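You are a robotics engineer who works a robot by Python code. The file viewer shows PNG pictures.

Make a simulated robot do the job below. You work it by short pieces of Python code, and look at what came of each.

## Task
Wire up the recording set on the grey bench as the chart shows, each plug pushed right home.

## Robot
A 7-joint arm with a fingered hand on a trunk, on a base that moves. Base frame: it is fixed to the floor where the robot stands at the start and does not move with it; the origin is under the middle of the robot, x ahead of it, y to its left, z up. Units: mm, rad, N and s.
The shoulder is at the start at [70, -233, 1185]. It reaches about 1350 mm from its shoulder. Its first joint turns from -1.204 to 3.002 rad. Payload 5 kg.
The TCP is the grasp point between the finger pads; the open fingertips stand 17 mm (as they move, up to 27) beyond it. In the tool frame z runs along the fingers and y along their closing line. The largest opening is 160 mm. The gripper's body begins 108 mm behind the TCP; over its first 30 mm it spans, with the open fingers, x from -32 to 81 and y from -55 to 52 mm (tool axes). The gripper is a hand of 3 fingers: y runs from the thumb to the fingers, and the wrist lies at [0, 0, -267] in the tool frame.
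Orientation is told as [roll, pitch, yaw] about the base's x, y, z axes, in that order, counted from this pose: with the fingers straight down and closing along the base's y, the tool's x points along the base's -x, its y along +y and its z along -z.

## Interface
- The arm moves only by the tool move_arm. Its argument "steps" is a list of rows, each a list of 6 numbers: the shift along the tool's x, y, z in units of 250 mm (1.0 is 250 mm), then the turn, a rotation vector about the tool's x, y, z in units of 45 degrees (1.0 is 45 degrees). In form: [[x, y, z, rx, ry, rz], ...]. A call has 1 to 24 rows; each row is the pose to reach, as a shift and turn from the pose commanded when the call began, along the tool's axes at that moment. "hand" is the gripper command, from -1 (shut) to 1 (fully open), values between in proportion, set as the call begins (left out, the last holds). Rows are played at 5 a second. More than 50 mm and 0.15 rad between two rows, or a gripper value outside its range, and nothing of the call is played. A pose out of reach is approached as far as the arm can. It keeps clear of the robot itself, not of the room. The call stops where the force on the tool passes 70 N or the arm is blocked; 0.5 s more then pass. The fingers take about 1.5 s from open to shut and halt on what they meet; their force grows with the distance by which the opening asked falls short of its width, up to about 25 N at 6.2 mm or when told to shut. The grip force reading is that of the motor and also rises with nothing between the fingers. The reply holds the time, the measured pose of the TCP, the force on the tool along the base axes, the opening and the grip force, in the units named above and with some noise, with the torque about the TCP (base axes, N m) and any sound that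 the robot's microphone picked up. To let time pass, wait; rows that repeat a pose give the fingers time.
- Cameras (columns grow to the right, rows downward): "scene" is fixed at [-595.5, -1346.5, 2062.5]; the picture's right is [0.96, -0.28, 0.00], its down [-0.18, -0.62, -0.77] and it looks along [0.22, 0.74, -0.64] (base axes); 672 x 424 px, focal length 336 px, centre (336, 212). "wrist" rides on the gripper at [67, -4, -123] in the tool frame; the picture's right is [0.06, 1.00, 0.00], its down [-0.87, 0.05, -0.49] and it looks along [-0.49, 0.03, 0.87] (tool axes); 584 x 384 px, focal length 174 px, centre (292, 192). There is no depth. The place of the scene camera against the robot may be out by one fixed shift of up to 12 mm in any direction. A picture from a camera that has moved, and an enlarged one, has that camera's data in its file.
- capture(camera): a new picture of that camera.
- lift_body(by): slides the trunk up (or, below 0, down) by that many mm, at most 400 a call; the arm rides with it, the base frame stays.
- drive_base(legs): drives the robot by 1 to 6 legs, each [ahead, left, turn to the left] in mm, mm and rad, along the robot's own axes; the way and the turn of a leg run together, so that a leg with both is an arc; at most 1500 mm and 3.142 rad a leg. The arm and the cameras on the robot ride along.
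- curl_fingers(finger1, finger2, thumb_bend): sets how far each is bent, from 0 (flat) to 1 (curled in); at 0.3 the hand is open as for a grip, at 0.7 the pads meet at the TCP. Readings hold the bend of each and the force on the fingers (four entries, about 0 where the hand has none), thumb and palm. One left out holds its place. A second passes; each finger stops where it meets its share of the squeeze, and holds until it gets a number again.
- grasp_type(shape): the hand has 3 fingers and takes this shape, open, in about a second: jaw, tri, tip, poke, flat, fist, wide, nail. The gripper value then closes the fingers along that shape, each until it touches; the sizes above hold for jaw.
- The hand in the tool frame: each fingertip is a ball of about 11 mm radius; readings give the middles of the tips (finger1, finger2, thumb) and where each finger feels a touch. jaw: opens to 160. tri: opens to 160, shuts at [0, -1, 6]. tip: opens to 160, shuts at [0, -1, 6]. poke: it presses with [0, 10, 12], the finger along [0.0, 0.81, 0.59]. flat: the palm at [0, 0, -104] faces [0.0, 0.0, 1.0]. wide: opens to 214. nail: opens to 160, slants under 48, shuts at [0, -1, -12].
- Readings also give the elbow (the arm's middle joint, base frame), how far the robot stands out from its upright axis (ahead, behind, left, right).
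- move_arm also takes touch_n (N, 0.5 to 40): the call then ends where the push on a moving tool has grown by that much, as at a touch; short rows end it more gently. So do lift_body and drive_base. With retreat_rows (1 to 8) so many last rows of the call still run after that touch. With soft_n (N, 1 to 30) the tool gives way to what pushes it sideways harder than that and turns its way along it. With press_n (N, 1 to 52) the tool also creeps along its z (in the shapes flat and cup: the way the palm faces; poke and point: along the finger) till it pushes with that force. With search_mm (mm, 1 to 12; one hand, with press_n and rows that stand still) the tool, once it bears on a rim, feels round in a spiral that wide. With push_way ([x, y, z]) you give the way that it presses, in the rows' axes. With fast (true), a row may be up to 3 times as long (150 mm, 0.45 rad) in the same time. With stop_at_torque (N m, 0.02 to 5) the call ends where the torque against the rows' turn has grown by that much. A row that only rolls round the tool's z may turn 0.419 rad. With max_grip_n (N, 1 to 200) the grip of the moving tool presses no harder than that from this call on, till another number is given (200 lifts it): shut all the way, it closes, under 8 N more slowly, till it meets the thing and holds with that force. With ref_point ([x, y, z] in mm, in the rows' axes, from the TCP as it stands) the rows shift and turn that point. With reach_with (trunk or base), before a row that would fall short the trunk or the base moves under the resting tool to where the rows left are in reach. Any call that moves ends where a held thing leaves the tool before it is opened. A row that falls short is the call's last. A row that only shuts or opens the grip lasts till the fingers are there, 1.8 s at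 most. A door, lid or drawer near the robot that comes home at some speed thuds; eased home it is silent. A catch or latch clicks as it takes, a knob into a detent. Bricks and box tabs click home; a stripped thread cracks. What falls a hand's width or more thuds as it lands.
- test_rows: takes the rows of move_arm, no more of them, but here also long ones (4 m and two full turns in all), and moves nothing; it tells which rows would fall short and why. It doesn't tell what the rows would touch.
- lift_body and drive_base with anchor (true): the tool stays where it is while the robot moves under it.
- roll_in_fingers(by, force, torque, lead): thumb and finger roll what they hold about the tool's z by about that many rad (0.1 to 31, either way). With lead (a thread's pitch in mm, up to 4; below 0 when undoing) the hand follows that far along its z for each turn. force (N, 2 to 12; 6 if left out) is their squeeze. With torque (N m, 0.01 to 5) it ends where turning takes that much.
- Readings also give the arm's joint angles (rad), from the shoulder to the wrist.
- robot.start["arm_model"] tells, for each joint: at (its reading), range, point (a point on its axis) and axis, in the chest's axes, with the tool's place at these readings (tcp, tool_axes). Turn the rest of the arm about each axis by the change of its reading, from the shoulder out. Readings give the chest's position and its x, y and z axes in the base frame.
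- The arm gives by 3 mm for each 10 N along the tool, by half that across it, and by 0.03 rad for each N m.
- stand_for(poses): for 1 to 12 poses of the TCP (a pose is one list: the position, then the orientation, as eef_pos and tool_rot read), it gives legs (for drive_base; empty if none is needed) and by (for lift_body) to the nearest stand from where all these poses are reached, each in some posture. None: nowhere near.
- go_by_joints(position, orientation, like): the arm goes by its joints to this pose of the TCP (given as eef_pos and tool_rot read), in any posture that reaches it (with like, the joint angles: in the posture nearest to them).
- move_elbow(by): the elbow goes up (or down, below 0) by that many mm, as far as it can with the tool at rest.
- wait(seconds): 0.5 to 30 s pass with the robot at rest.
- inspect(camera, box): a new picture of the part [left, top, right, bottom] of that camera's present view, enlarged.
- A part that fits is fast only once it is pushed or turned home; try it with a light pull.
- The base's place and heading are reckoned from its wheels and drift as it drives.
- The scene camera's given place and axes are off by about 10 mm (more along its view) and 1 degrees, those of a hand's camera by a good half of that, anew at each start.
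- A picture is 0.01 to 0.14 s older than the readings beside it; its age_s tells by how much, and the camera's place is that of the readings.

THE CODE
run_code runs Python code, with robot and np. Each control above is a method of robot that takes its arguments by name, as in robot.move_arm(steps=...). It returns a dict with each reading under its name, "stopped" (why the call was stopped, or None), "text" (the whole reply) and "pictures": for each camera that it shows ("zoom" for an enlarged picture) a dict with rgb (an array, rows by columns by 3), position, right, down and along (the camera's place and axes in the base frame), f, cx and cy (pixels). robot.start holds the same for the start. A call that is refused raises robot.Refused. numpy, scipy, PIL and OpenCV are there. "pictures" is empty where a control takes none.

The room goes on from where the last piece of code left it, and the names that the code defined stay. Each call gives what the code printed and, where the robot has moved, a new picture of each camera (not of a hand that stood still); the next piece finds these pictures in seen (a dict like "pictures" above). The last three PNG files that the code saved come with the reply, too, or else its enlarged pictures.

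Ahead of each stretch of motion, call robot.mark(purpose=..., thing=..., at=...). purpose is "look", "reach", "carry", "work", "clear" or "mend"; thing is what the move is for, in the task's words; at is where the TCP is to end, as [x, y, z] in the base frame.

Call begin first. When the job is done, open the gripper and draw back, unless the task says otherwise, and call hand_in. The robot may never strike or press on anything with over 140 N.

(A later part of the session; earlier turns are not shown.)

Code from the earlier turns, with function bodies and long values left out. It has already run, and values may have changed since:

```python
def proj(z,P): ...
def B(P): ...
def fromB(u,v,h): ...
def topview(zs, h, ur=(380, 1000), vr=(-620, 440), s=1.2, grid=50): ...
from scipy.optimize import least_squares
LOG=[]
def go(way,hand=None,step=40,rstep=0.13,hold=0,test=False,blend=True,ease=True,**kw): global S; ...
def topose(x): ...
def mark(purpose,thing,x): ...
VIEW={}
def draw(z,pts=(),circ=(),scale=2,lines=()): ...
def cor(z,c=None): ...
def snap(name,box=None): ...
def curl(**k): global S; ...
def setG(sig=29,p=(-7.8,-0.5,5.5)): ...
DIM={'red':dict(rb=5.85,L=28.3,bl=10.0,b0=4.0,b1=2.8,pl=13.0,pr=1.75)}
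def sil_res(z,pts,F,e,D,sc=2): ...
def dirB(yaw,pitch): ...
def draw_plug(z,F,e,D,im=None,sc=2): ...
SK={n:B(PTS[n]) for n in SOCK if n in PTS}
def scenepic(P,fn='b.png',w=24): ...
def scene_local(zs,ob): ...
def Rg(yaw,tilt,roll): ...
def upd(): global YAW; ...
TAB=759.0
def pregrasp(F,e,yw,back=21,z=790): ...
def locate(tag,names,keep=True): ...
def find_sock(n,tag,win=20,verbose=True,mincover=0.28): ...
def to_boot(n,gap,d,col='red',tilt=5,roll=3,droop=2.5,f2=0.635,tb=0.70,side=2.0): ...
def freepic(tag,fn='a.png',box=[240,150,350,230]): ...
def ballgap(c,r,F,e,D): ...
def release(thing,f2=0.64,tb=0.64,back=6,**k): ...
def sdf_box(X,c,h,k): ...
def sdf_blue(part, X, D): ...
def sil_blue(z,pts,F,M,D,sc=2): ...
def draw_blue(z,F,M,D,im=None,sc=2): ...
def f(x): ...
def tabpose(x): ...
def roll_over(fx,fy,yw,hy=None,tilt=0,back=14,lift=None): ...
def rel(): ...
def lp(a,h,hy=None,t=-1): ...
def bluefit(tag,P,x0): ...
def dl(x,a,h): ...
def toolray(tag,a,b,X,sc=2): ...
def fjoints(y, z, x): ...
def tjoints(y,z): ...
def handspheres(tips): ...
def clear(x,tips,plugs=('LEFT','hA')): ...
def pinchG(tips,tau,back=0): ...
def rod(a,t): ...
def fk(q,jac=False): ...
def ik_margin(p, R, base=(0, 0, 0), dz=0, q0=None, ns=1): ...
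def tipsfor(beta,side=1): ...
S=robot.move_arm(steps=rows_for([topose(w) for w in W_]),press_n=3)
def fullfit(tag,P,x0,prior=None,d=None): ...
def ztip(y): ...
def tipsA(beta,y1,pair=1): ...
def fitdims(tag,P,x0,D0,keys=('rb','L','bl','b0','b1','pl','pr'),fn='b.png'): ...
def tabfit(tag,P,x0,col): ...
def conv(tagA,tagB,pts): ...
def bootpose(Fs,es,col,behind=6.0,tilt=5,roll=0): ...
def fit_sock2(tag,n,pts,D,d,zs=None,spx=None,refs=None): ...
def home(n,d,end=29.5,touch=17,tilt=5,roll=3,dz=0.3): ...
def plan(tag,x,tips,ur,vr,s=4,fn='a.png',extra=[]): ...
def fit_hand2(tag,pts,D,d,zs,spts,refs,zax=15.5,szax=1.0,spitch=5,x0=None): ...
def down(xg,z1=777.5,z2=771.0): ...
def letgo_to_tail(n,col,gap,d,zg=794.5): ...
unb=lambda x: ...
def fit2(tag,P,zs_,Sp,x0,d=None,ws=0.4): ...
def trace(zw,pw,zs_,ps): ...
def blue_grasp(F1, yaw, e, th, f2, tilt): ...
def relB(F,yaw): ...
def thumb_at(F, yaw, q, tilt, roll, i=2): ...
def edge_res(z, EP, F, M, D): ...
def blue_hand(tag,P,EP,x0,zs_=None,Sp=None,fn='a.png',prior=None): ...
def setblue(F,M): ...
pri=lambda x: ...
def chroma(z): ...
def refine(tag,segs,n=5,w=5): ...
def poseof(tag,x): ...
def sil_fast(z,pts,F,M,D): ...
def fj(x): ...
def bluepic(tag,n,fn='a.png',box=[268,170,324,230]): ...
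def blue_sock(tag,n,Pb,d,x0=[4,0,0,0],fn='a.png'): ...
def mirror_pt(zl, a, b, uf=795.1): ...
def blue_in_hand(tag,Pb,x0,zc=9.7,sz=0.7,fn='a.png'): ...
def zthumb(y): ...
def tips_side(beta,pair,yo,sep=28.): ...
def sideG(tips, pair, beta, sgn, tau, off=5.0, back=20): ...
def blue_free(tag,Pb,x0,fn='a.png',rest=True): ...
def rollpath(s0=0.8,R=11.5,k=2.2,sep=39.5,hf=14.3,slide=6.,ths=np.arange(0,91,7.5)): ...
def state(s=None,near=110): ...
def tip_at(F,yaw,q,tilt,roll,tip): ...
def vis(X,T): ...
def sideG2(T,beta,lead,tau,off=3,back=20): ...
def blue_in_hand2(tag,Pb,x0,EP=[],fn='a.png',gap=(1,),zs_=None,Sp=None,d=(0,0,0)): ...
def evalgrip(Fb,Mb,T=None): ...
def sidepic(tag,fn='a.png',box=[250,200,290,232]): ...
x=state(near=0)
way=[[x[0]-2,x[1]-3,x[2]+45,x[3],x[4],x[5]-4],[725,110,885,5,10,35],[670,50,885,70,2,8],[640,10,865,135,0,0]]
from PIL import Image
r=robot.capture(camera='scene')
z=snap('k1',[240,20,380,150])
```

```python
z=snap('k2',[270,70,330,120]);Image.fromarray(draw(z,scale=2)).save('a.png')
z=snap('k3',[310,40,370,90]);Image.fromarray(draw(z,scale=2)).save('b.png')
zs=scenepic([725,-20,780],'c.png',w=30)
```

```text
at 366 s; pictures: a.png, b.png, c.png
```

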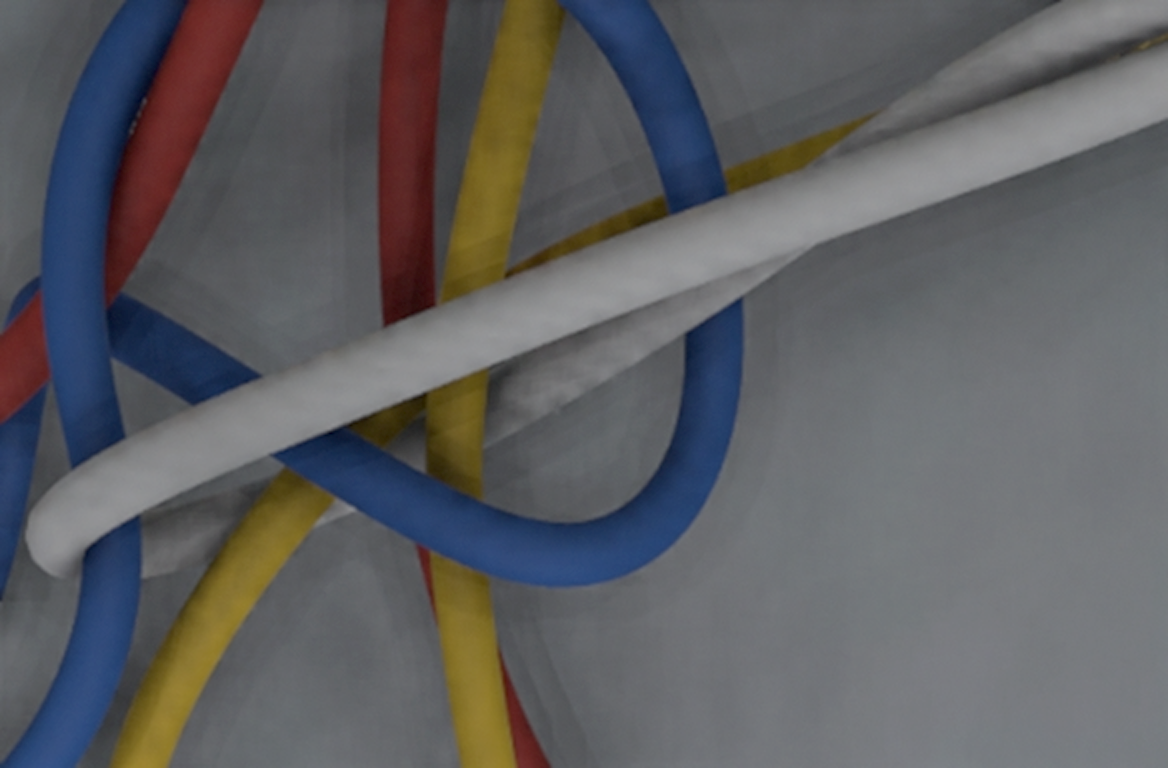

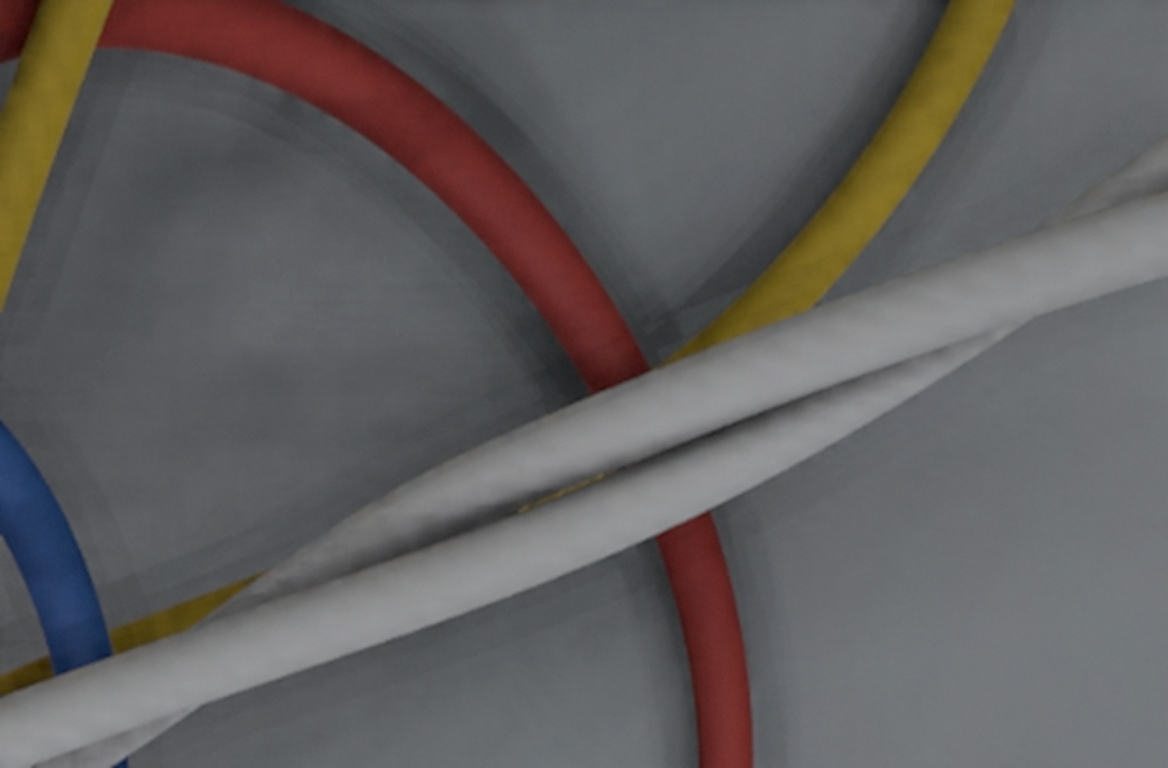

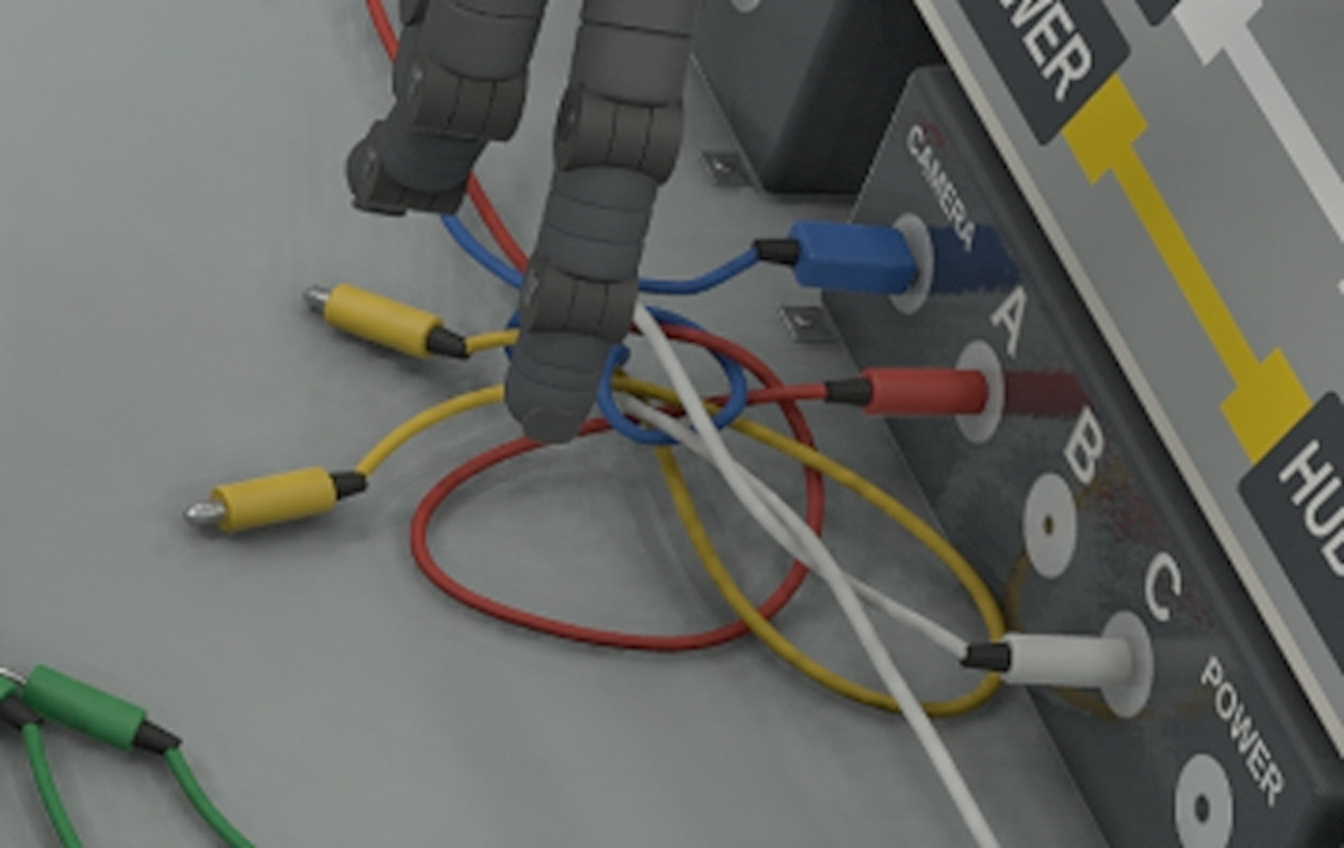

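```python
zw=cor(VIEW['k1'])
# local offset of scene camera from the sockets
for n in ['hCAM','hA','hB','hC','hP']:
    print(n,proj(zs,fromB(*SK[n]))*2)
z=snap('y2',[225,100,335,190]);Image.fromarray(draw(z,scale=2)).save('a.png');print(z['rgb'].shape, S['fingertips'],S['shape'])
```

```text
hCAM [913.82 272.58]
hA [985.95 401.21]
hB [1060.55  535.82]
hC [1137.92  675.51]
hP [1219.04  821.19]
(384, 584, 3) [[15.3, 96.2, 3.3], [-15.6, 14.5, 6.1], [0.1, -24.1, 5.3]] fingers
at 366 s; pictures: a.png
```

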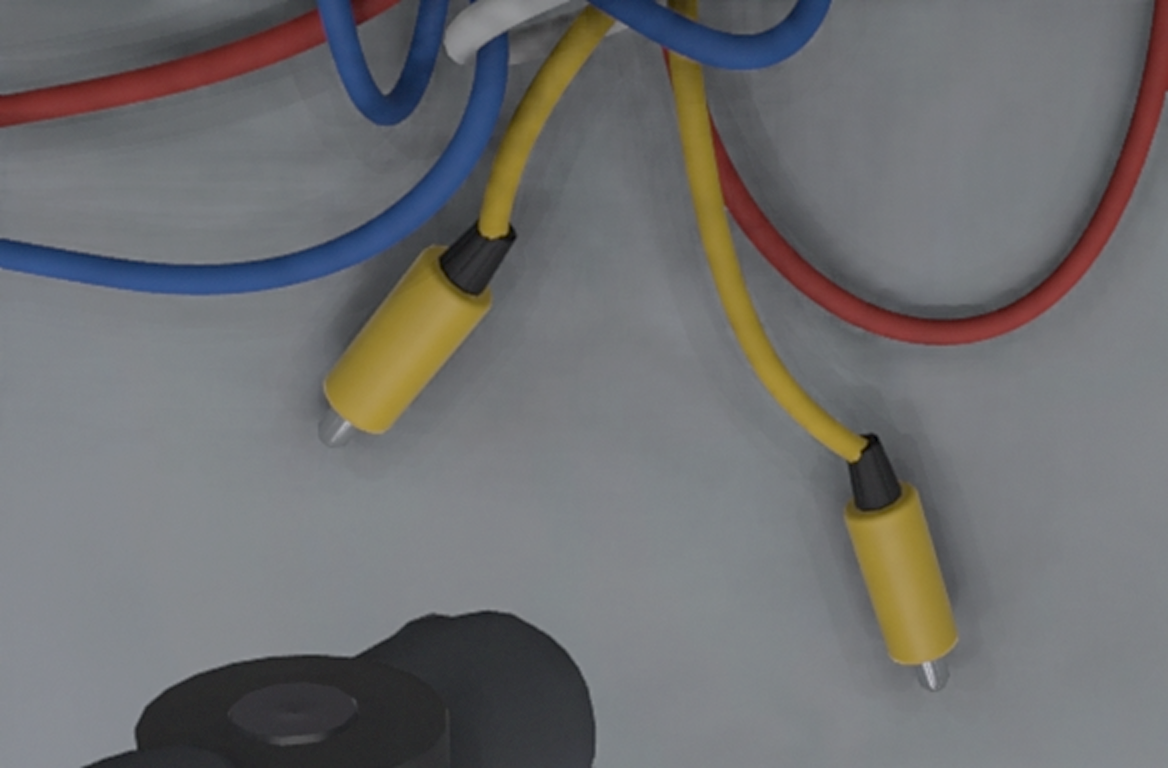

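```python
zl=scene_local(zs,{'hA':(980,391),'hB':(1049,524),'hC':(1127,665),'hP':(1203,809)})
zw=cor(VIEW['y2'])
X=trace(zw,[(0,255),(100,272),(200,280),(300,268),(400,222),(460,160),(490,80)],zl,[(400,140),(425,185),(447,217),(470,250),(495,272),(520,283),(560,300)])
print('blue',np.array([B(x) for x in X]).round(1))
zk=cor(VIEW['k1'])
X=trace(zk,[(330,490),(420,445),(520,405),(620,370),(750,325),(880,268),(1000,180),(1100,90)],zl,[(620,285),(640,310),(680,380),(720,460),(770,520),(820,565),(880,605),(960,650)])
print('white up',np.array([B(x) for x in X]).round(1))
X=trace(zk,[(400,265),(460,255),(530,290),(570,360),(570,460),(510,510),(450,485)],zl,[(650,315),(700,330),(740,380),(725,420),(670,438),(615,420),(603,385),(620,355)])
print('blue loop',np.array([B(x) for x in X]).round(1))
PA={'body':[(425,252),(380,308),(335,366),(490,310),(445,362),(395,420),(325,392),(372,433)],'pin':[(319,428),(332,445),(350,435)],'boot':[(443,256),(475,228),(513,242),(490,280)]}
FA,eA,ywA=tabfit('y2',PA,[661,58,130],'yellow')
PB={'body':[(848,522),(868,580),(890,648),(921,505),(938,570),(956,630),(905,664),(950,650)],'pin':[(920,678),(935,690),(948,675)]}
FB_,eB,ywB=tabfit('y2',PB,[607,-25,190],'yellow')
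im=draw_plug(zw,fromB(*FA),fromB(*eA),DIM['yellow']);im=draw_plug(zw,fromB(*FB_),fromB(*eB),DIM['yellow'],im=im);Image.fromarray(im).save('a.png')
setG(33,(-7.7,-0.3,5.4))
xg=pregrasp(FA,eA,ywA,back=24);print(xg)
plan('y1',xg,[[15,61,14],[-15,21,8],[0,-22,6]],(600,800),(-60,140),fn='b.png')
```

```text
blue [[694.   96.  781.5]
 [690.5  81.  787.5]
 [688.1  66.5 792.5]
 [688.   52.4 795.5]
 [691.4  38.3 796. ]
 [697.5  28.8 798.5]
 [705.5  23.4 797.5]]
white up [[711.7  22.8 807.5]
 [715.7   7.3 809. ]
 [718.6  -9.  806. ]
 [720.9 -25.2 803. ]
 [723.8 -46.  801. ]
 [727.9 -65.5 801.5]
 [735.9 -82.5 801.5]
 [743.9 -95.1 802.5]]
blue loop [[740.5   6.6 794.5]
 [741.5  -3.  785.5]
 [733.  -12.5 806.5]
 [724.  -18.6 791.5]
 [709.5 -16.9 792. ]
 [703.7  -5.6 796.5]
 [708.9   4.2 788.5]]
y2 yellow [662.43  59.06 127.74] res [ 0.14  0.05 -0.23  0.36  0.3   0.25 -0.44 -0.19 -1.   -1.32 -0.24  0.54
 -0.4  -0.38 -0.27]
y2 yellow [609.04 -25.39 190.91] res [-0.   -0.21 -0.25  0.04 -0.29 -0.24  0.4   0.31 -0.34 -0.65 -0.45]
[np.float64(677.1184550104273), np.float64(40.081512856733056), 790, np.float64(127.73503341739305), 0, 0]
at 366 s; pictures: a.png, b.png
```

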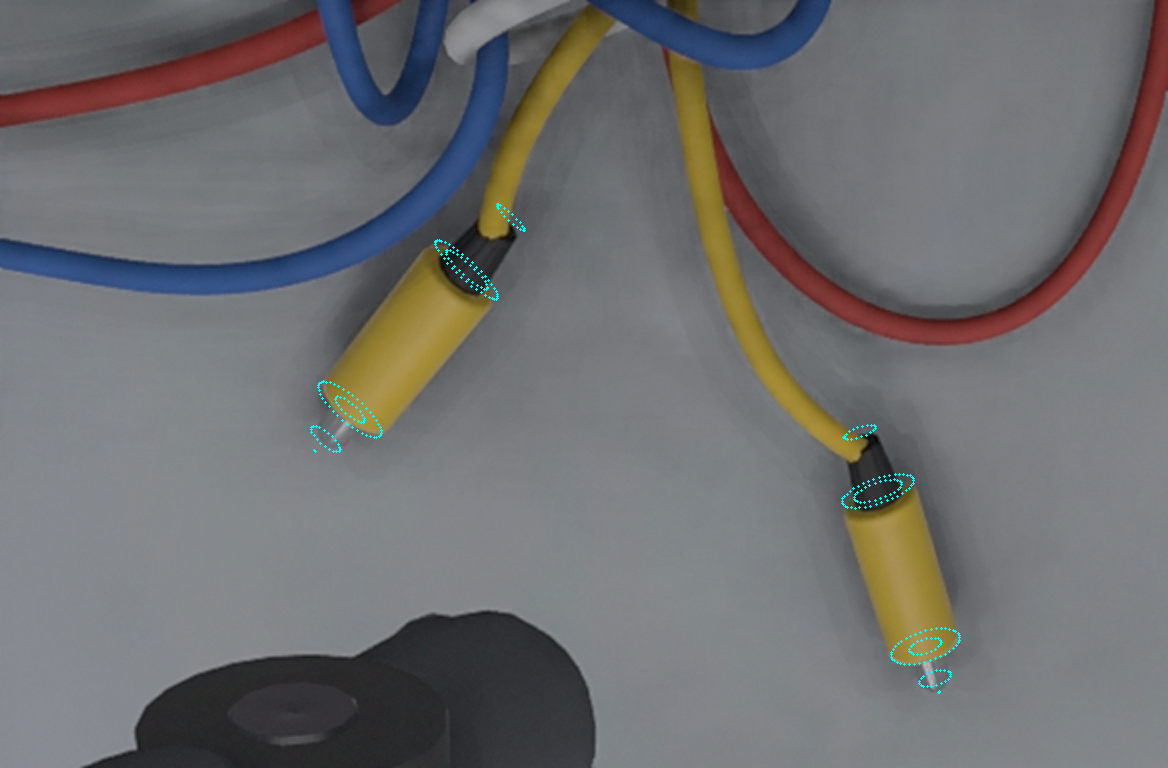

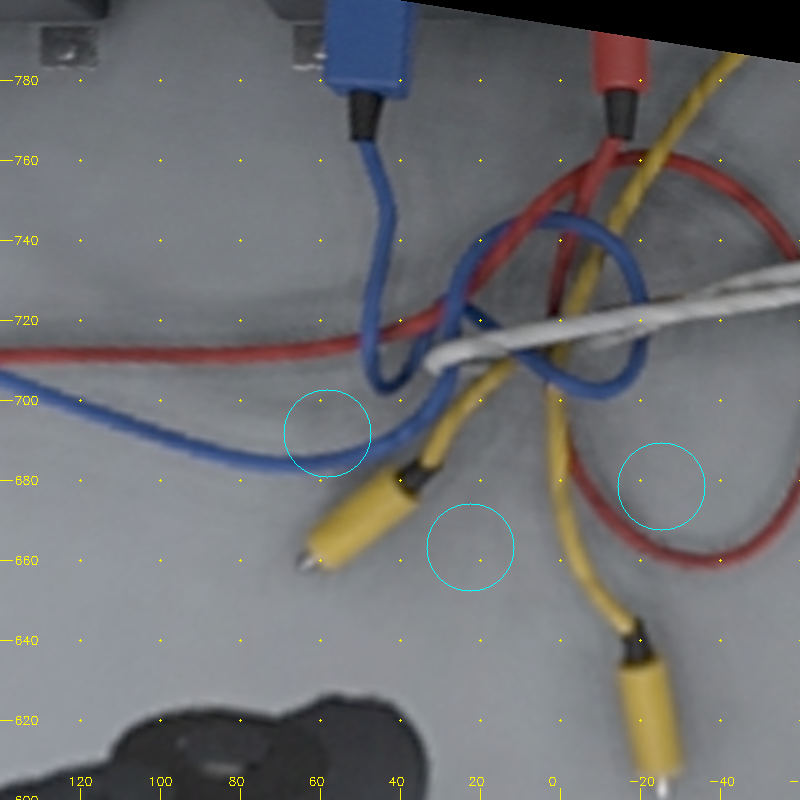

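```python
D_=DIM['yellow']
def ends(F,e): return [F+e*D_['pl'],F-e*(D_['L']+D_['bl'])]
off=np.mean([np.array(o)/2-proj(zs,P) for o,P in zip([(186,515),(365,483)],ends(fromB(*FB_),fromB(*eB)))],0);print(off)
def un(x):
    e=dirB(x[3],x[4]);return fromB(*x[:3]),e
def f(x):
    F,e=un(x);return np.r_[sil_res(zw,PA,F,e,D_)/0.2,np.ravel([(proj(zs,P)+off-np.array(o)/2)*2/2.5 for o,P in zip([(305,296),(467,348)],ends(F,e))])]
s=least_squares(f,[662,59,766,128,0],jac='3-point');print(s.x,s.fun.round(1))
F,e=un(s.x);print(B(F),B(e),[B(P) for P in ends(F,e)])
Image.fromarray(draw_plug(zw,F,e,D_)).save('a.png')
for L_ in LOG[::-1]:
    b=L_['bend']
    if abs(b[0]-0.45)<0.02 and abs(b[1]-0.65)<0.015 and abs(b[2]-0.65)<0.015: print(b,L_['fingertips']);T0=L_['fingertips'];break
for nm,X,r in handspheres(T0):
    p,R=topose([677,40,772,128,0,0]);print(nm,B(p+R@X).round(0),r)
```

```text
[  1.27 -11.9 ]
[662.55  58.59 761.9  128.13 -16.56] [ 0.8  0.6 -0.2  1.2  0.7  0.8  0.6  1.2 -0.7  0.2 -1.7 -0.1 -0.3 -0.3
 -0.8 -1.3 -1.4 -0.5 -0.9]
[662.55  58.59 761.9 ] [-0.59  0.75 -0.29] [array([657.22,  65.37, 759.34]), array([685.28,  29.63, 772.85])]
[0.45, 0.65, 0.65] [[15.0, 61.1, 6.6], [-14.6, 21.3, 6.3], [-0.1, -22.4, 5.2]]
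f10 [678. -25. 771.] 11.0
f10 [678. -27. 778.] 11.5
f10 [677. -29. 786.] 12.0
f10 [677. -30. 793.] 12.5
f10 [676. -32. 800.] 13.0
f11 [676. -32. 800.] 13.0
f11 [676. -32. 810.] 13.5
f11 [676. -32. 819.] 14.0
f11 [676. -33. 828.] 14.5
f11 [676. -33. 837.] 15.0
f12 [676. -33. 837.] 15.0
f12 [678. -27. 851.] 14.75
f12 [680. -20. 865.] 14.5
f12 [682. -14. 879.] 14.25
f12 [685.  -7. 892.] 14.0
f20 [663.  22. 771.] 11.0
f20 [662.  18. 776.] 11.5
f20 [660.  13. 781.] 12.0
f20 [659.   9. 786.] 12.5
f20 [657.   5. 791.] 13.0
f21 [657.   5. 791.] 13.0
f21 [656.   2. 800.] 13.5
f21 [655.  -1. 809.] 14.0
f21 [654.  -4. 818.] 14.5
f21 [653.  -7. 827.] 15.0
f22 [653.  -7. 827.] 15.0
f22 [654.  -4. 843.] 14.75
f22 [655.  -2. 860.] 14.5
f22 [656.   0. 876.] 14.25
f22 [656.   2. 892.] 14.0
th0 [691.  58. 772.] 12.0
th0 [692.  61. 779.] 12.75
th0 [693.  63. 785.] 13.5
th0 [694.  66. 792.] 14.25
th0 [695.  68. 798.] 15.0
th1 [695.  68. 798.] 15.0
th1 [697.  74. 806.] 15.75
th1 [699.  79. 814.] 16.5
th1 [701.  85. 821.] 17.25
th1 [703.  91. 829.] 18.0
th2 [703.  91. 829.] 18.0
th2 [701.  87. 845.] 17.5
th2 [700.  84. 861.] 17.0
th2 [699.  80. 877.] 16.5
th2 [698.  77. 892.] 16.0
palm [682.  77. 897.] 20
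palm [682.  77. 927.] 20
palm [658.   7. 897.] 20
palm [658.   7. 927.] 20
palm [710.  67. 897.] 20
palm [710.  67. 927.] 20
palm [686.  -3. 897.] 20
palm [686.  -3. 927.] 20
cam [752.  18. 905.] 24
wrist [684.  37. 967.] 48
wrist [ 684.   37. 1007.] 48
wrist [ 684.   37. 1044.] 48
at 366 s; pictures: a.png
```

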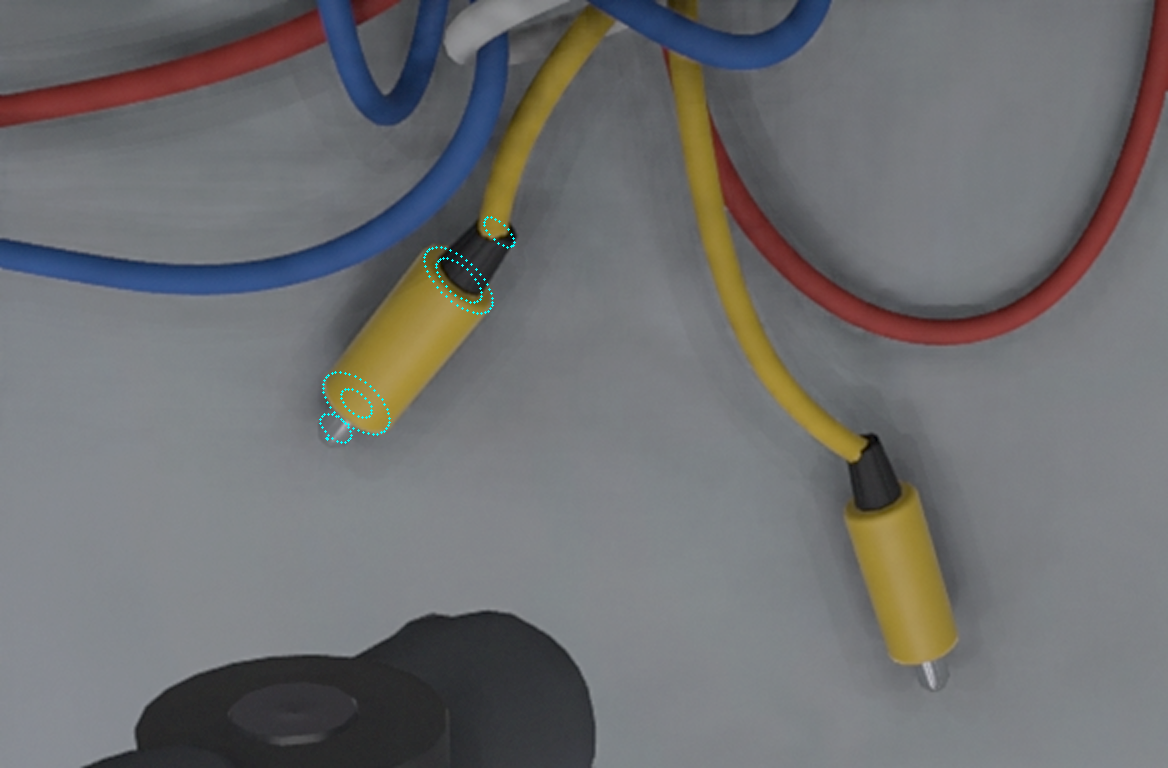

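```python
setG(33,(-7.7,-0.3,5.4))
print(B(dirB(128,-12)))
eh_=np.array([np.cos(np.radians(128)),np.sin(np.radians(128))])
c=np.array([662.55,58.6])-eh_*23
xg=[c[0]-1.5*0.6,c[1]+1.5*0.8,779,128,-12,0]
mark('reach','yellow plug',xg)
curl(finger1=0.45,finger2=0.65,thumb_bend=0.65)
a=c+eh_*40
print(clear([a[0],a[1],783,128,-12,0],S['fingertips'],plugs=('hCAM','CAM','hA')),clear(xg,S['fingertips'],plugs=('hCAM','CAM','hA')))
b=c+eh_*8
go([[a[0]-4,a[1]-2,812,129,-9,0],[a[0],a[1],785,128,-12,0],[b[0],b[1],783,128,-12,0]],step=16,hold=1)
z=snap('y3',[220,110,370,230]);Image.fromarray(draw(z,scale=2)).save('a.png')
zs=scenepic([690,20,780],'b.png',w=30)
```

```text
[-0.6   0.77 -0.21]
t 367.5 | state [640.81   6.88 864.48 134.91  -0.3    0.13] | F [-0.19 -0.38  0.7 ] T [ 0.    0.   -0.04] | ff [0.0, 0.0, 0.0, 0.1, 0.1, 0.0] tips [[15.0, 75.0, 8.0], [-14.2, 20.1, 7.5], [0.3, -21.6, 4.9]] bend [0.38, 0.65, 0.64]
   > mean force: [0.18, 0.01, 0.06]
{'table': (11.4, 'th0'), 'box': (98.5, 'cam'), 'hCAM': (79.7, 'th0'), 'CAM': (64.9, 'th1'), 'hA': (83.2, 'f10'), 'chart': (90.9, 'cam')} {'table': (7.4, 'th0'), 'box': (79.9, 'cam'), 'hCAM': (45.3, 'th0'), 'CAM': (61.8, 'th1'), 'hA': (63.2, 'f10'), 'chart': (67.4, 'cam')}
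t 369.8 | state [672.02  50.49 782.98 128.28 -11.63   0.08] | F [-0.19  0.25  0.1 ] T [ 0.02 -0.    0.  ] | ff [0.0, 0.1, 0.0, 0.0, 0.0, 0.1] tips [[15.1, 59.9, 5.8], [-14.2, 20.1, 7.5], [0.3, -21.6, 4.9]] bend [0.45, 0.65, 0.64]
at 370 s; pictures: scene, wrist, a.png, b.png
```

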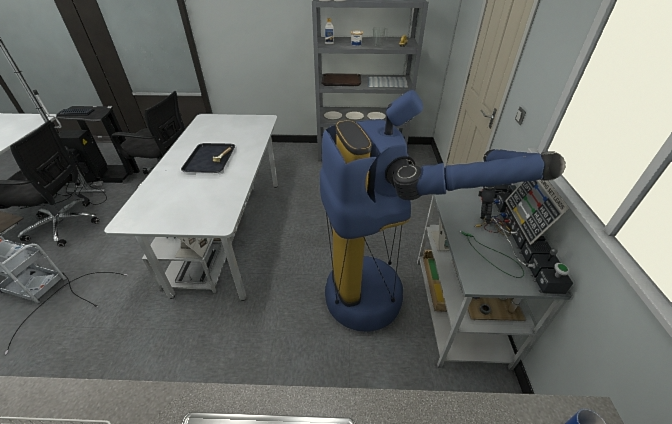

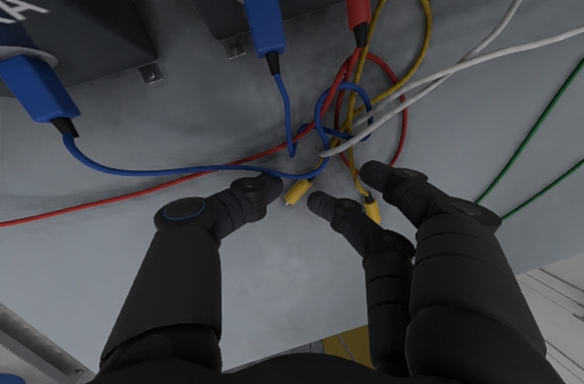

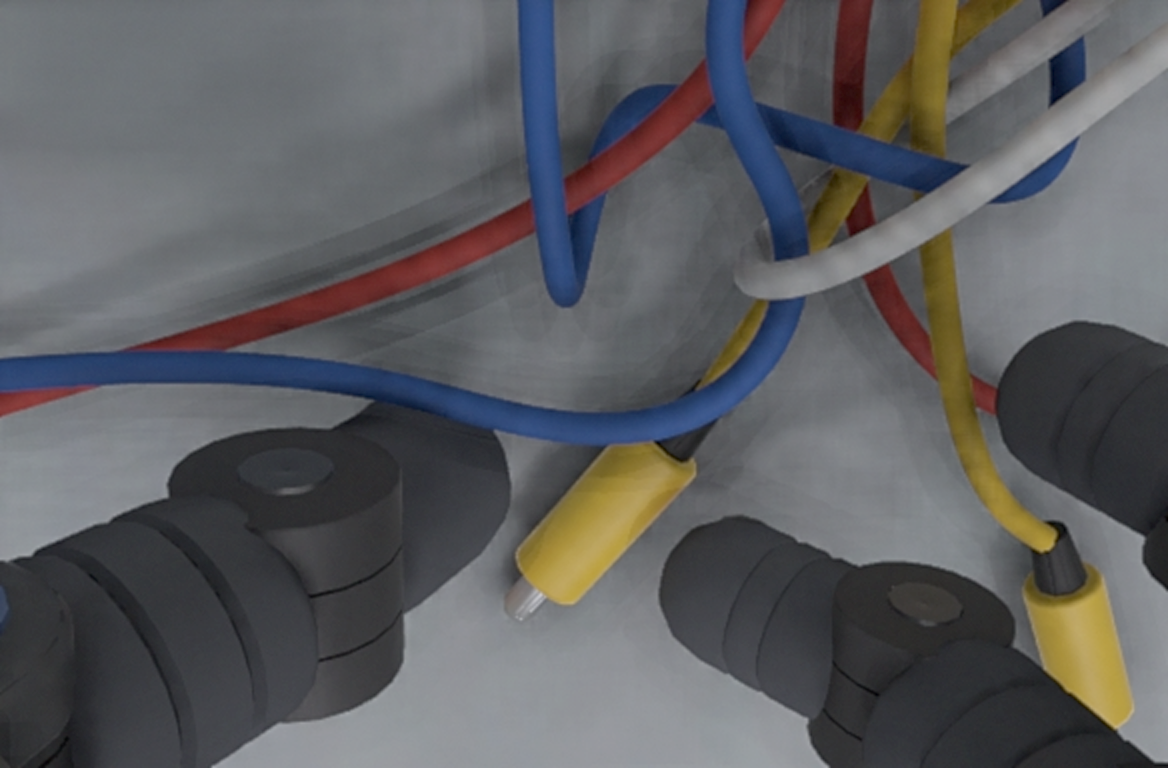

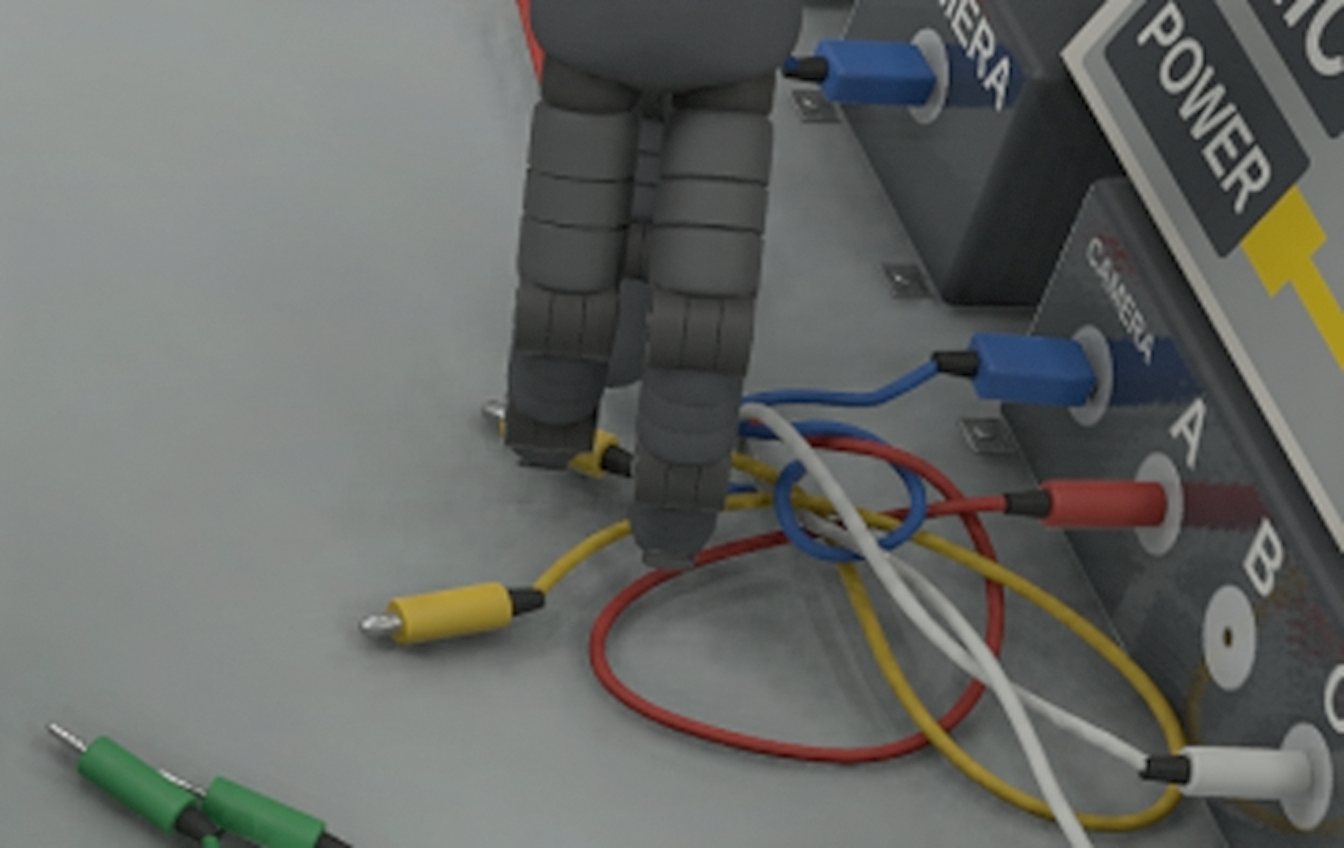

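```python
z=snap('y4',[260,160,340,215]);zc=cor(z)
F,e=un(s.x)
Image.fromarray(draw_plug(zc,F,e,D_)).save('a.png')
```

```text
at 370 s; pictures: a.png
```

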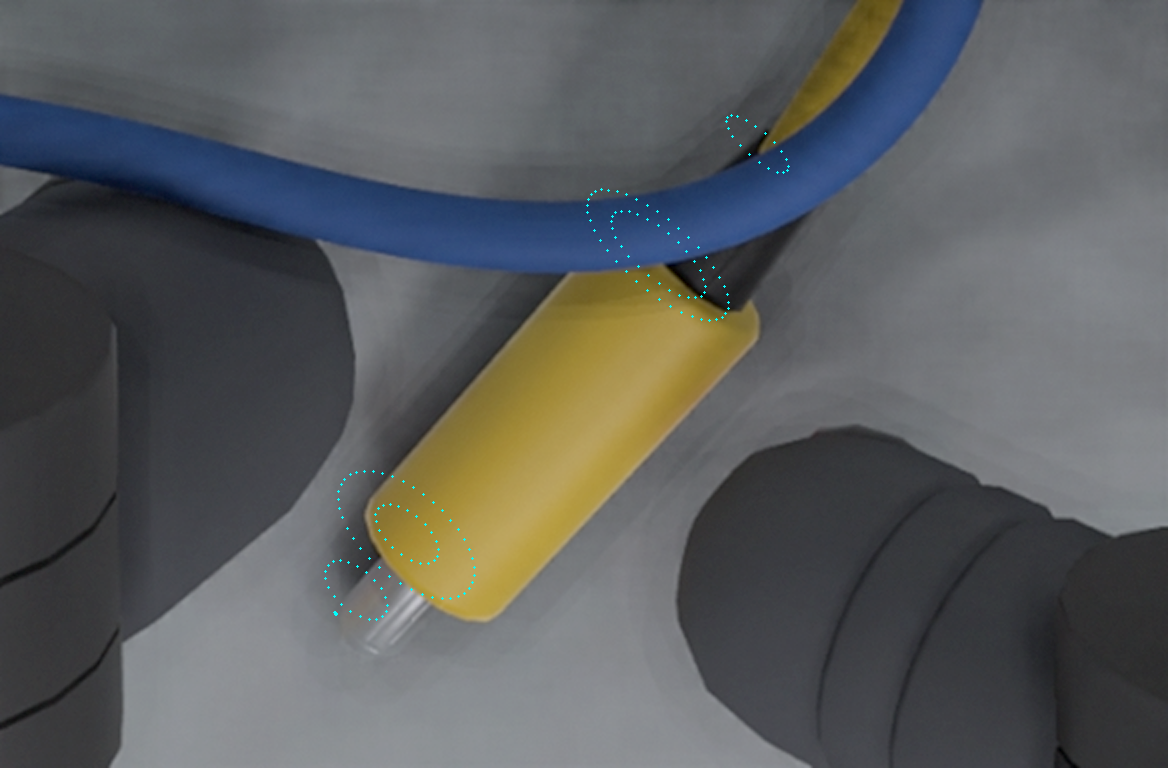

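```python
P4={'body':[(565,277),(500,355),(440,425),(385,485),(366,515),(380,553),(440,610),(470,621),(500,614),(560,550),(650,452),(745,352),(759,328)],'pin':[(343,610),(348,638),(373,655),(397,647),(418,622)],'boot':[(770,270),(795,235),(765,132)]}
def f(x):
    F,e=un(x);return np.r_[sil_res(zc,P4,F,e,D_)/0.15,(x[2]-(TAB+5.7))/0.7,(x[4]+15)/4]
s=least_squares(f,[662,57,764,128,-15],jac='3-point');print(s.x,s.fun.round(1))
F,e=un(s.x);Image.fromarray(draw_plug(zc,F,e,D_)).save('a.png')
print(B(F-e*24),state())
```

```text
[661.64  57.36 765.42 127.56 -15.41] [ 1.1 -0.3 -0.9 -0.3  0.9 -0.4  0.   1.   1.5  1.1  0.  -0.   0.5 -0.8
 -0.1  0.5 -1.2 -2.7  0.1  0.2  0.9  1.  -0.1]
[675.75  39.02 771.8 ] [672.02  50.49 782.98 128.28 -11.63   0.08]
at 370 s; pictures: a.png
```

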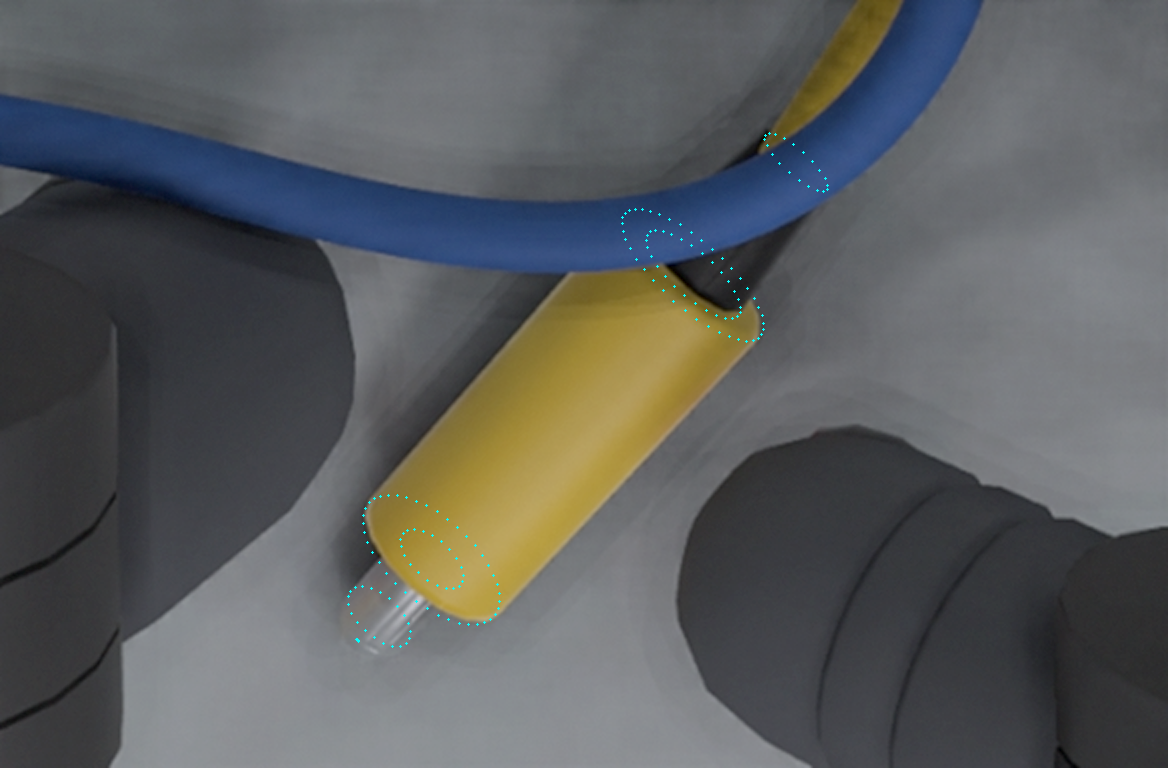

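```python
Rq=Rg(127.6,-14,0);q=B(F-e*23.5+Rq[:,2]*7.0);print(q,B(Rq[:,2]))
xg=[q[0],q[1],q[2],127.6,-14,0]
go([xg],step=5,hold=1)
curl(finger2=0.73,thumb_bend=0.73)
z=snap('y5',[240,150,350,230]);Image.fromarray(draw(z,scale=2)).save('a.png')
```

```text
[674.42  40.74 778.46] [-0.15  0.19  0.97]
t 370.7 | state [673.36  40.39 778.07 127.62 -13.99  -0.1 ] | F [0.79 0.79 0.4 ] T [-0.02  0.03  0.02] | ff [0.0, 0.1, 0.1, 0.1, 0.1, 0.0] tips [[15.1, 59.9, 5.8], [-14.2, 20.1, 7.5], [0.3, -21.6, 4.9]] bend [0.45, 0.65, 0.64]
t 371.8 | state [673.21  40.54 778.36 127.64 -14.03  -0.09] | F [-0.19  0.57 -0.2 ] T [-0.02  0.    0.02] | ff [0.1, 9.7, 0.0, 0.1, 8.4, 0.1] tips [[15.1, 59.9, 5.8], [-14.9, 9.0, 5.4], [-0.4, -5.5, 3.0]] bend [0.45, 0.71, 0.71]
   > mean force: [0.07, 0.69, 0.25]
   > touch: [-, [-9.6, 5.2, 15.9], [-4.0, -2.1, 10.3]]
at 372 s; pictures: scene, wrist, a.png
```

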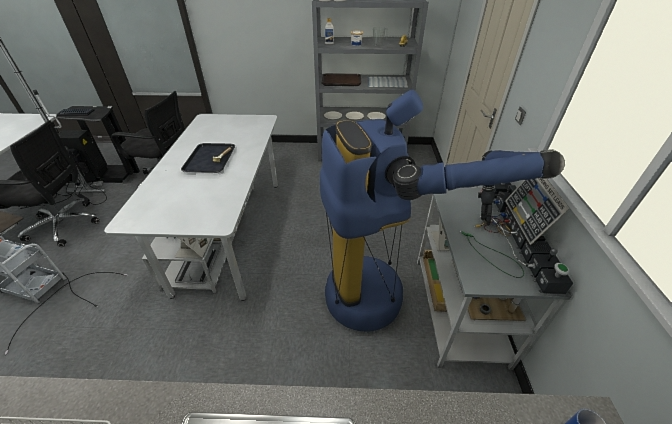

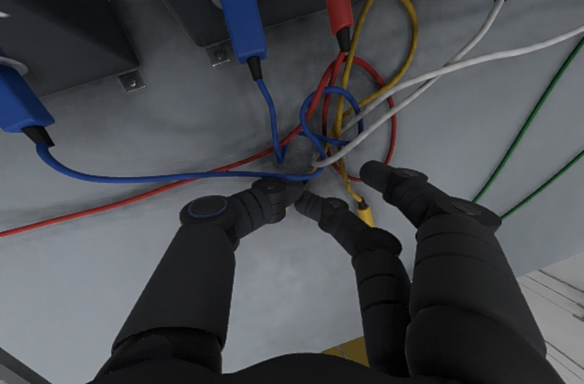

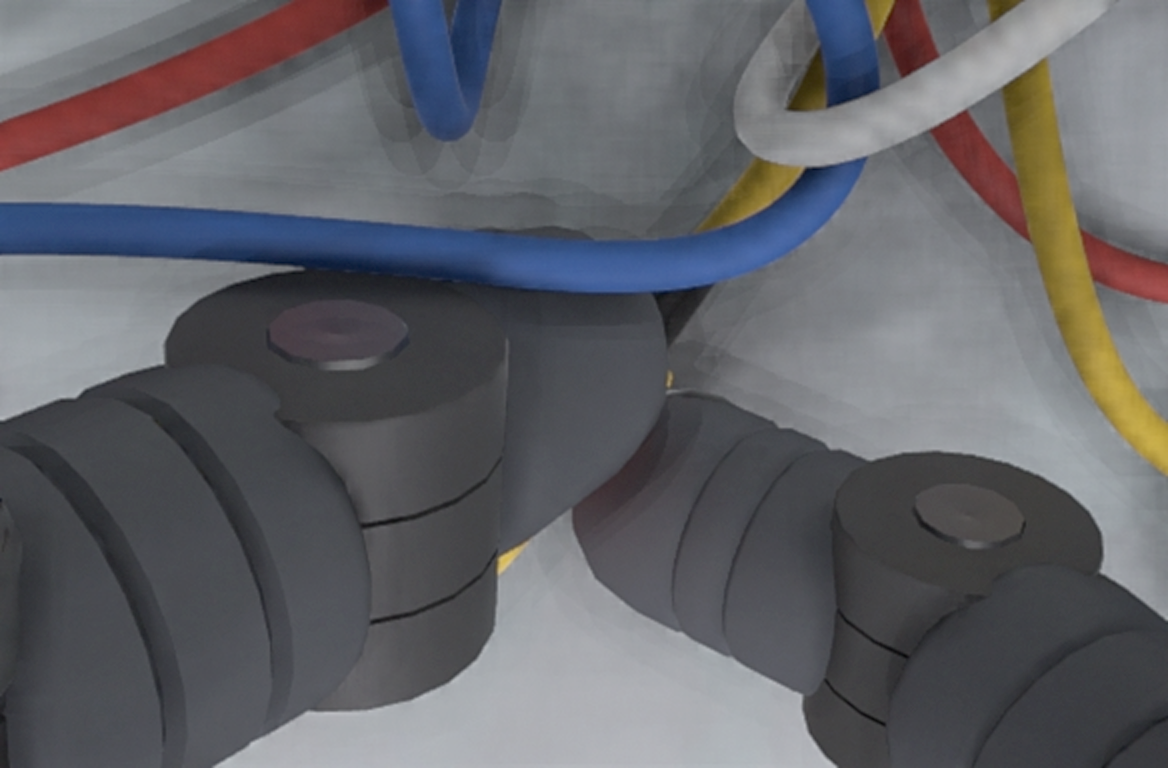

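```python
last=None
for L_ in LOG:
    ff=L_['finger forces']
    if ff[1]>4 and ff[4]>4:
        k=(tuple(np.round(np.array(L_['fingertips'][1])/1.5)),tuple(np.round(np.array(L_['fingertips'][2])/1.5)))
        if last is None or L_['t']-last>6:
            print(L_['t'],ff[1],ff[4],L_['fingertips'][1:],[l for l in L_['text'].split('\n') if l.startswith('touch')])
            last=L_['t']
zs=scenepic([675,35,775],'b.png',w=14)
```

```text
14.9 8.1 7.1 [[-15.5, 7.3, 3.6], [0.1, -10.7, 4.8]] ['touch: [-, [-10.1, 3.3, 13.8], [-4.2, -4.8, 10.2]]']
21.3 8.7 8.6 [[-15.2, 5.6, 3.9], [0.0, -12.1, 3.9]] ['touch: [-, [-9.7, 3.0, 15.8], [-4.3, -5.6, 9.6]]']
27.9 9.4 8.8 [[-15.2, 5.6, 3.9], [0.0, -12.1, 3.9]] ['touch: [-, [-8.5, 2.5, 14.8], [-3.7, -6.2, 10.0]]']
35.1 14.7 15.7 [[-15.2, 19.2, 7.7], [0.3, -3.5, 1.6]] ['touch: [-, [-10.7, 14.2, 5.2], [-6.0, 4.4, 3.1]]']
47.6 5.4 5.6 [[-14.8, 14.3, 7.2], [0.1, -7.3, 1.0]] ['touch: [-, [-12.9, 7.3, 3.6], [-7.4, -2.0, 1.7]]']
63.0 8.5 8.3 [[-14.9, 7.3, 4.1], [0.5, -8.8, 3.0]] ['touch: [-, [-9.6, 3.1, 14.9], [-3.8, -5.4, 9.6]]']
71.5 8.9 7.9 [[-14.9, 7.3, 4.1], [-0.1, -9.7, 2.7]] ['touch: [-, [-8.9, 3.3, 15.4], [-3.2, -4.3, 9.4]]']
84.8 5.3 5.0 [[-14.9, 7.9, 4.8], [0.2, -8.4, 10.9]] ['touch: [-, [-16.4, 0.1, 4.5], [-7.5, -7.8, 3.6]]']
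147.6 9.4 18.1 [[-14.6, 6.4, 5.2], [-0.4, -11.3, 3.8]] ['touch: [-, [-10.4, 3.4, 14.5], [1.5, -8.1, 6.9]]']
158.0 8.6 8.1 [[-15.2, 8.0, 3.9], [-0.2, -9.3, 3.1]] ['touch: [-, [-8.8, 3.8, 14.7], [-3.7, -3.6, 9.4]]']
164.6 9.1 8.4 [[-15.7, 7.0, 4.4], [-0.2, -9.3, 3.1]] ['touch: [-, [-8.4, 3.9, 15.6], [-4.0, -5.2, 9.7]]']
182.9 10.4 11.2 [[-15.2, 8.8, 3.9], [0.7, -5.8, 2.1]] ['touch: [-, [-9.5, 6.1, 14.5], [-4.9, -3.3, 10.8]]']
189.9 11.0 12.6 [[-15.0, 10.4, 4.2], [0.6, -4.9, 1.4]] ['touch: [-, [-8.7, 6.5, 13.9], [-4.8, -3.8, 12.2]]']
201.1 6.3 4.2 [[-14.9, 7.5, 3.5], [0.0, -8.6, 2.7]] ['touch: [-, [-14.0, 0.8, 1.8], [-7.0, -2.8, 0.4]]']
212.5 8.5 8.5 [[-14.8, 6.7, 3.6], [-0.2, -7.8, 3.7]] ['touch: [-, [-9.6, 4.1, 14.3], [-4.0, -2.5, 8.3]]']
219.3 9.8 9.5 [[-14.8, 6.7, 3.6], [-0.2, -7.8, 3.7]] ['touch: [-, [-9.2, 2.4, 14.1], [-4.4, -2.9, 8.2]]']
243.5 8.1 8.7 [[-15.4, 9.5, 4.0], [0.2, -8.4, 2.4]] ['touch: [-, [-12.0, 1.6, 1.2], [-6.8, -2.5, 1.5]]']
260.3 4.7 6.5 [[-15.0, 10.1, 6.2], [0.2, -22.2, 5.1]] ['touch: [-, [-12.6, 2.4, 6.6], [-1.5, -16.0, 8.7]]']
269.1 14.3 15.0 [[-15.2, 14.8, 7.2], [0.6, -15.1, 5.9]] ['touch: [-, [-12.4, 7.7, 7.2], [-3.4, -7.4, 6.0]]']
278.0 14.5 14.9 [[-15.2, 14.8, 7.2], [0.3, -15.4, 5.4]] ['touch: [-, [-12.5, 8.4, 6.4], [-3.5, -6.8, 5.7]]']
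285.1 6.1 7.5 [[-15.2, 12.4, 5.4], [-0.7, -20.5, 5.0]] ['touch: [-, [-12.2, 4.2, 6.5], [-2.1, -10.9, 4.9]]']
292.4 14.2 15.1 [[-15.3, 16.3, 6.0], [0.3, -13.0, 5.4]] ['touch: [-, [-12.5, 10.4, 7.7], [-3.7, -4.9, 5.8]]']
298.8 15.6 15.5 [[-15.3, 16.3, 6.0], [0.3, -13.0, 5.4]] ['touch: [-, [-12.5, 9.8, 6.9], [-4.1, -4.8, 5.9]]']
327.1 8.5 8.5 [[-14.4, 7.1, 3.9], [-0.1, -16.5, 3.3]] ['touch: [-, [-11.3, 0.1, 3.2], [-5.0, -10.6, 3.9]]']
335.5 10.9 14.0 [[-15.1, -1.1, -1.1], [-0.8, -22.5, 6.1]] ['touch: [-, [-11.4, -7.2, 0.8], [-3.5, -18.6, 3.8]]']
343.2 13.7 14.1 [[-14.9, -4.4, -7.6], [0.1, -22.9, 4.4]] ['touch: [-, [-10.8, -9.7, -4.0], [-4.1, -18.3, -0.2]]']
349.8 14.2 14.3 [[-14.9, -4.4, -7.6], [0.3, -22.8, 4.1]] ['touch: [-, [-11.4, -9.7, -4.4], [-4.3, -18.5, -0.7]]']
356.2 14.9 15.4 [[-14.6, -1.7, -6.3], [0.1, -21.1, 2.9]] ['touch: [-, [-10.3, -7.3, -3.6], [-4.0, -14.7, 1.3]]']
371.8 9.7 8.4 [[-14.9, 9.0, 5.4], [-0.4, -5.5, 3.0]] ['touch: [-, [-9.6, 5.2, 15.9], [-4.0, -2.1, 10.3]]']
at 372 s; pictures: b.png
```

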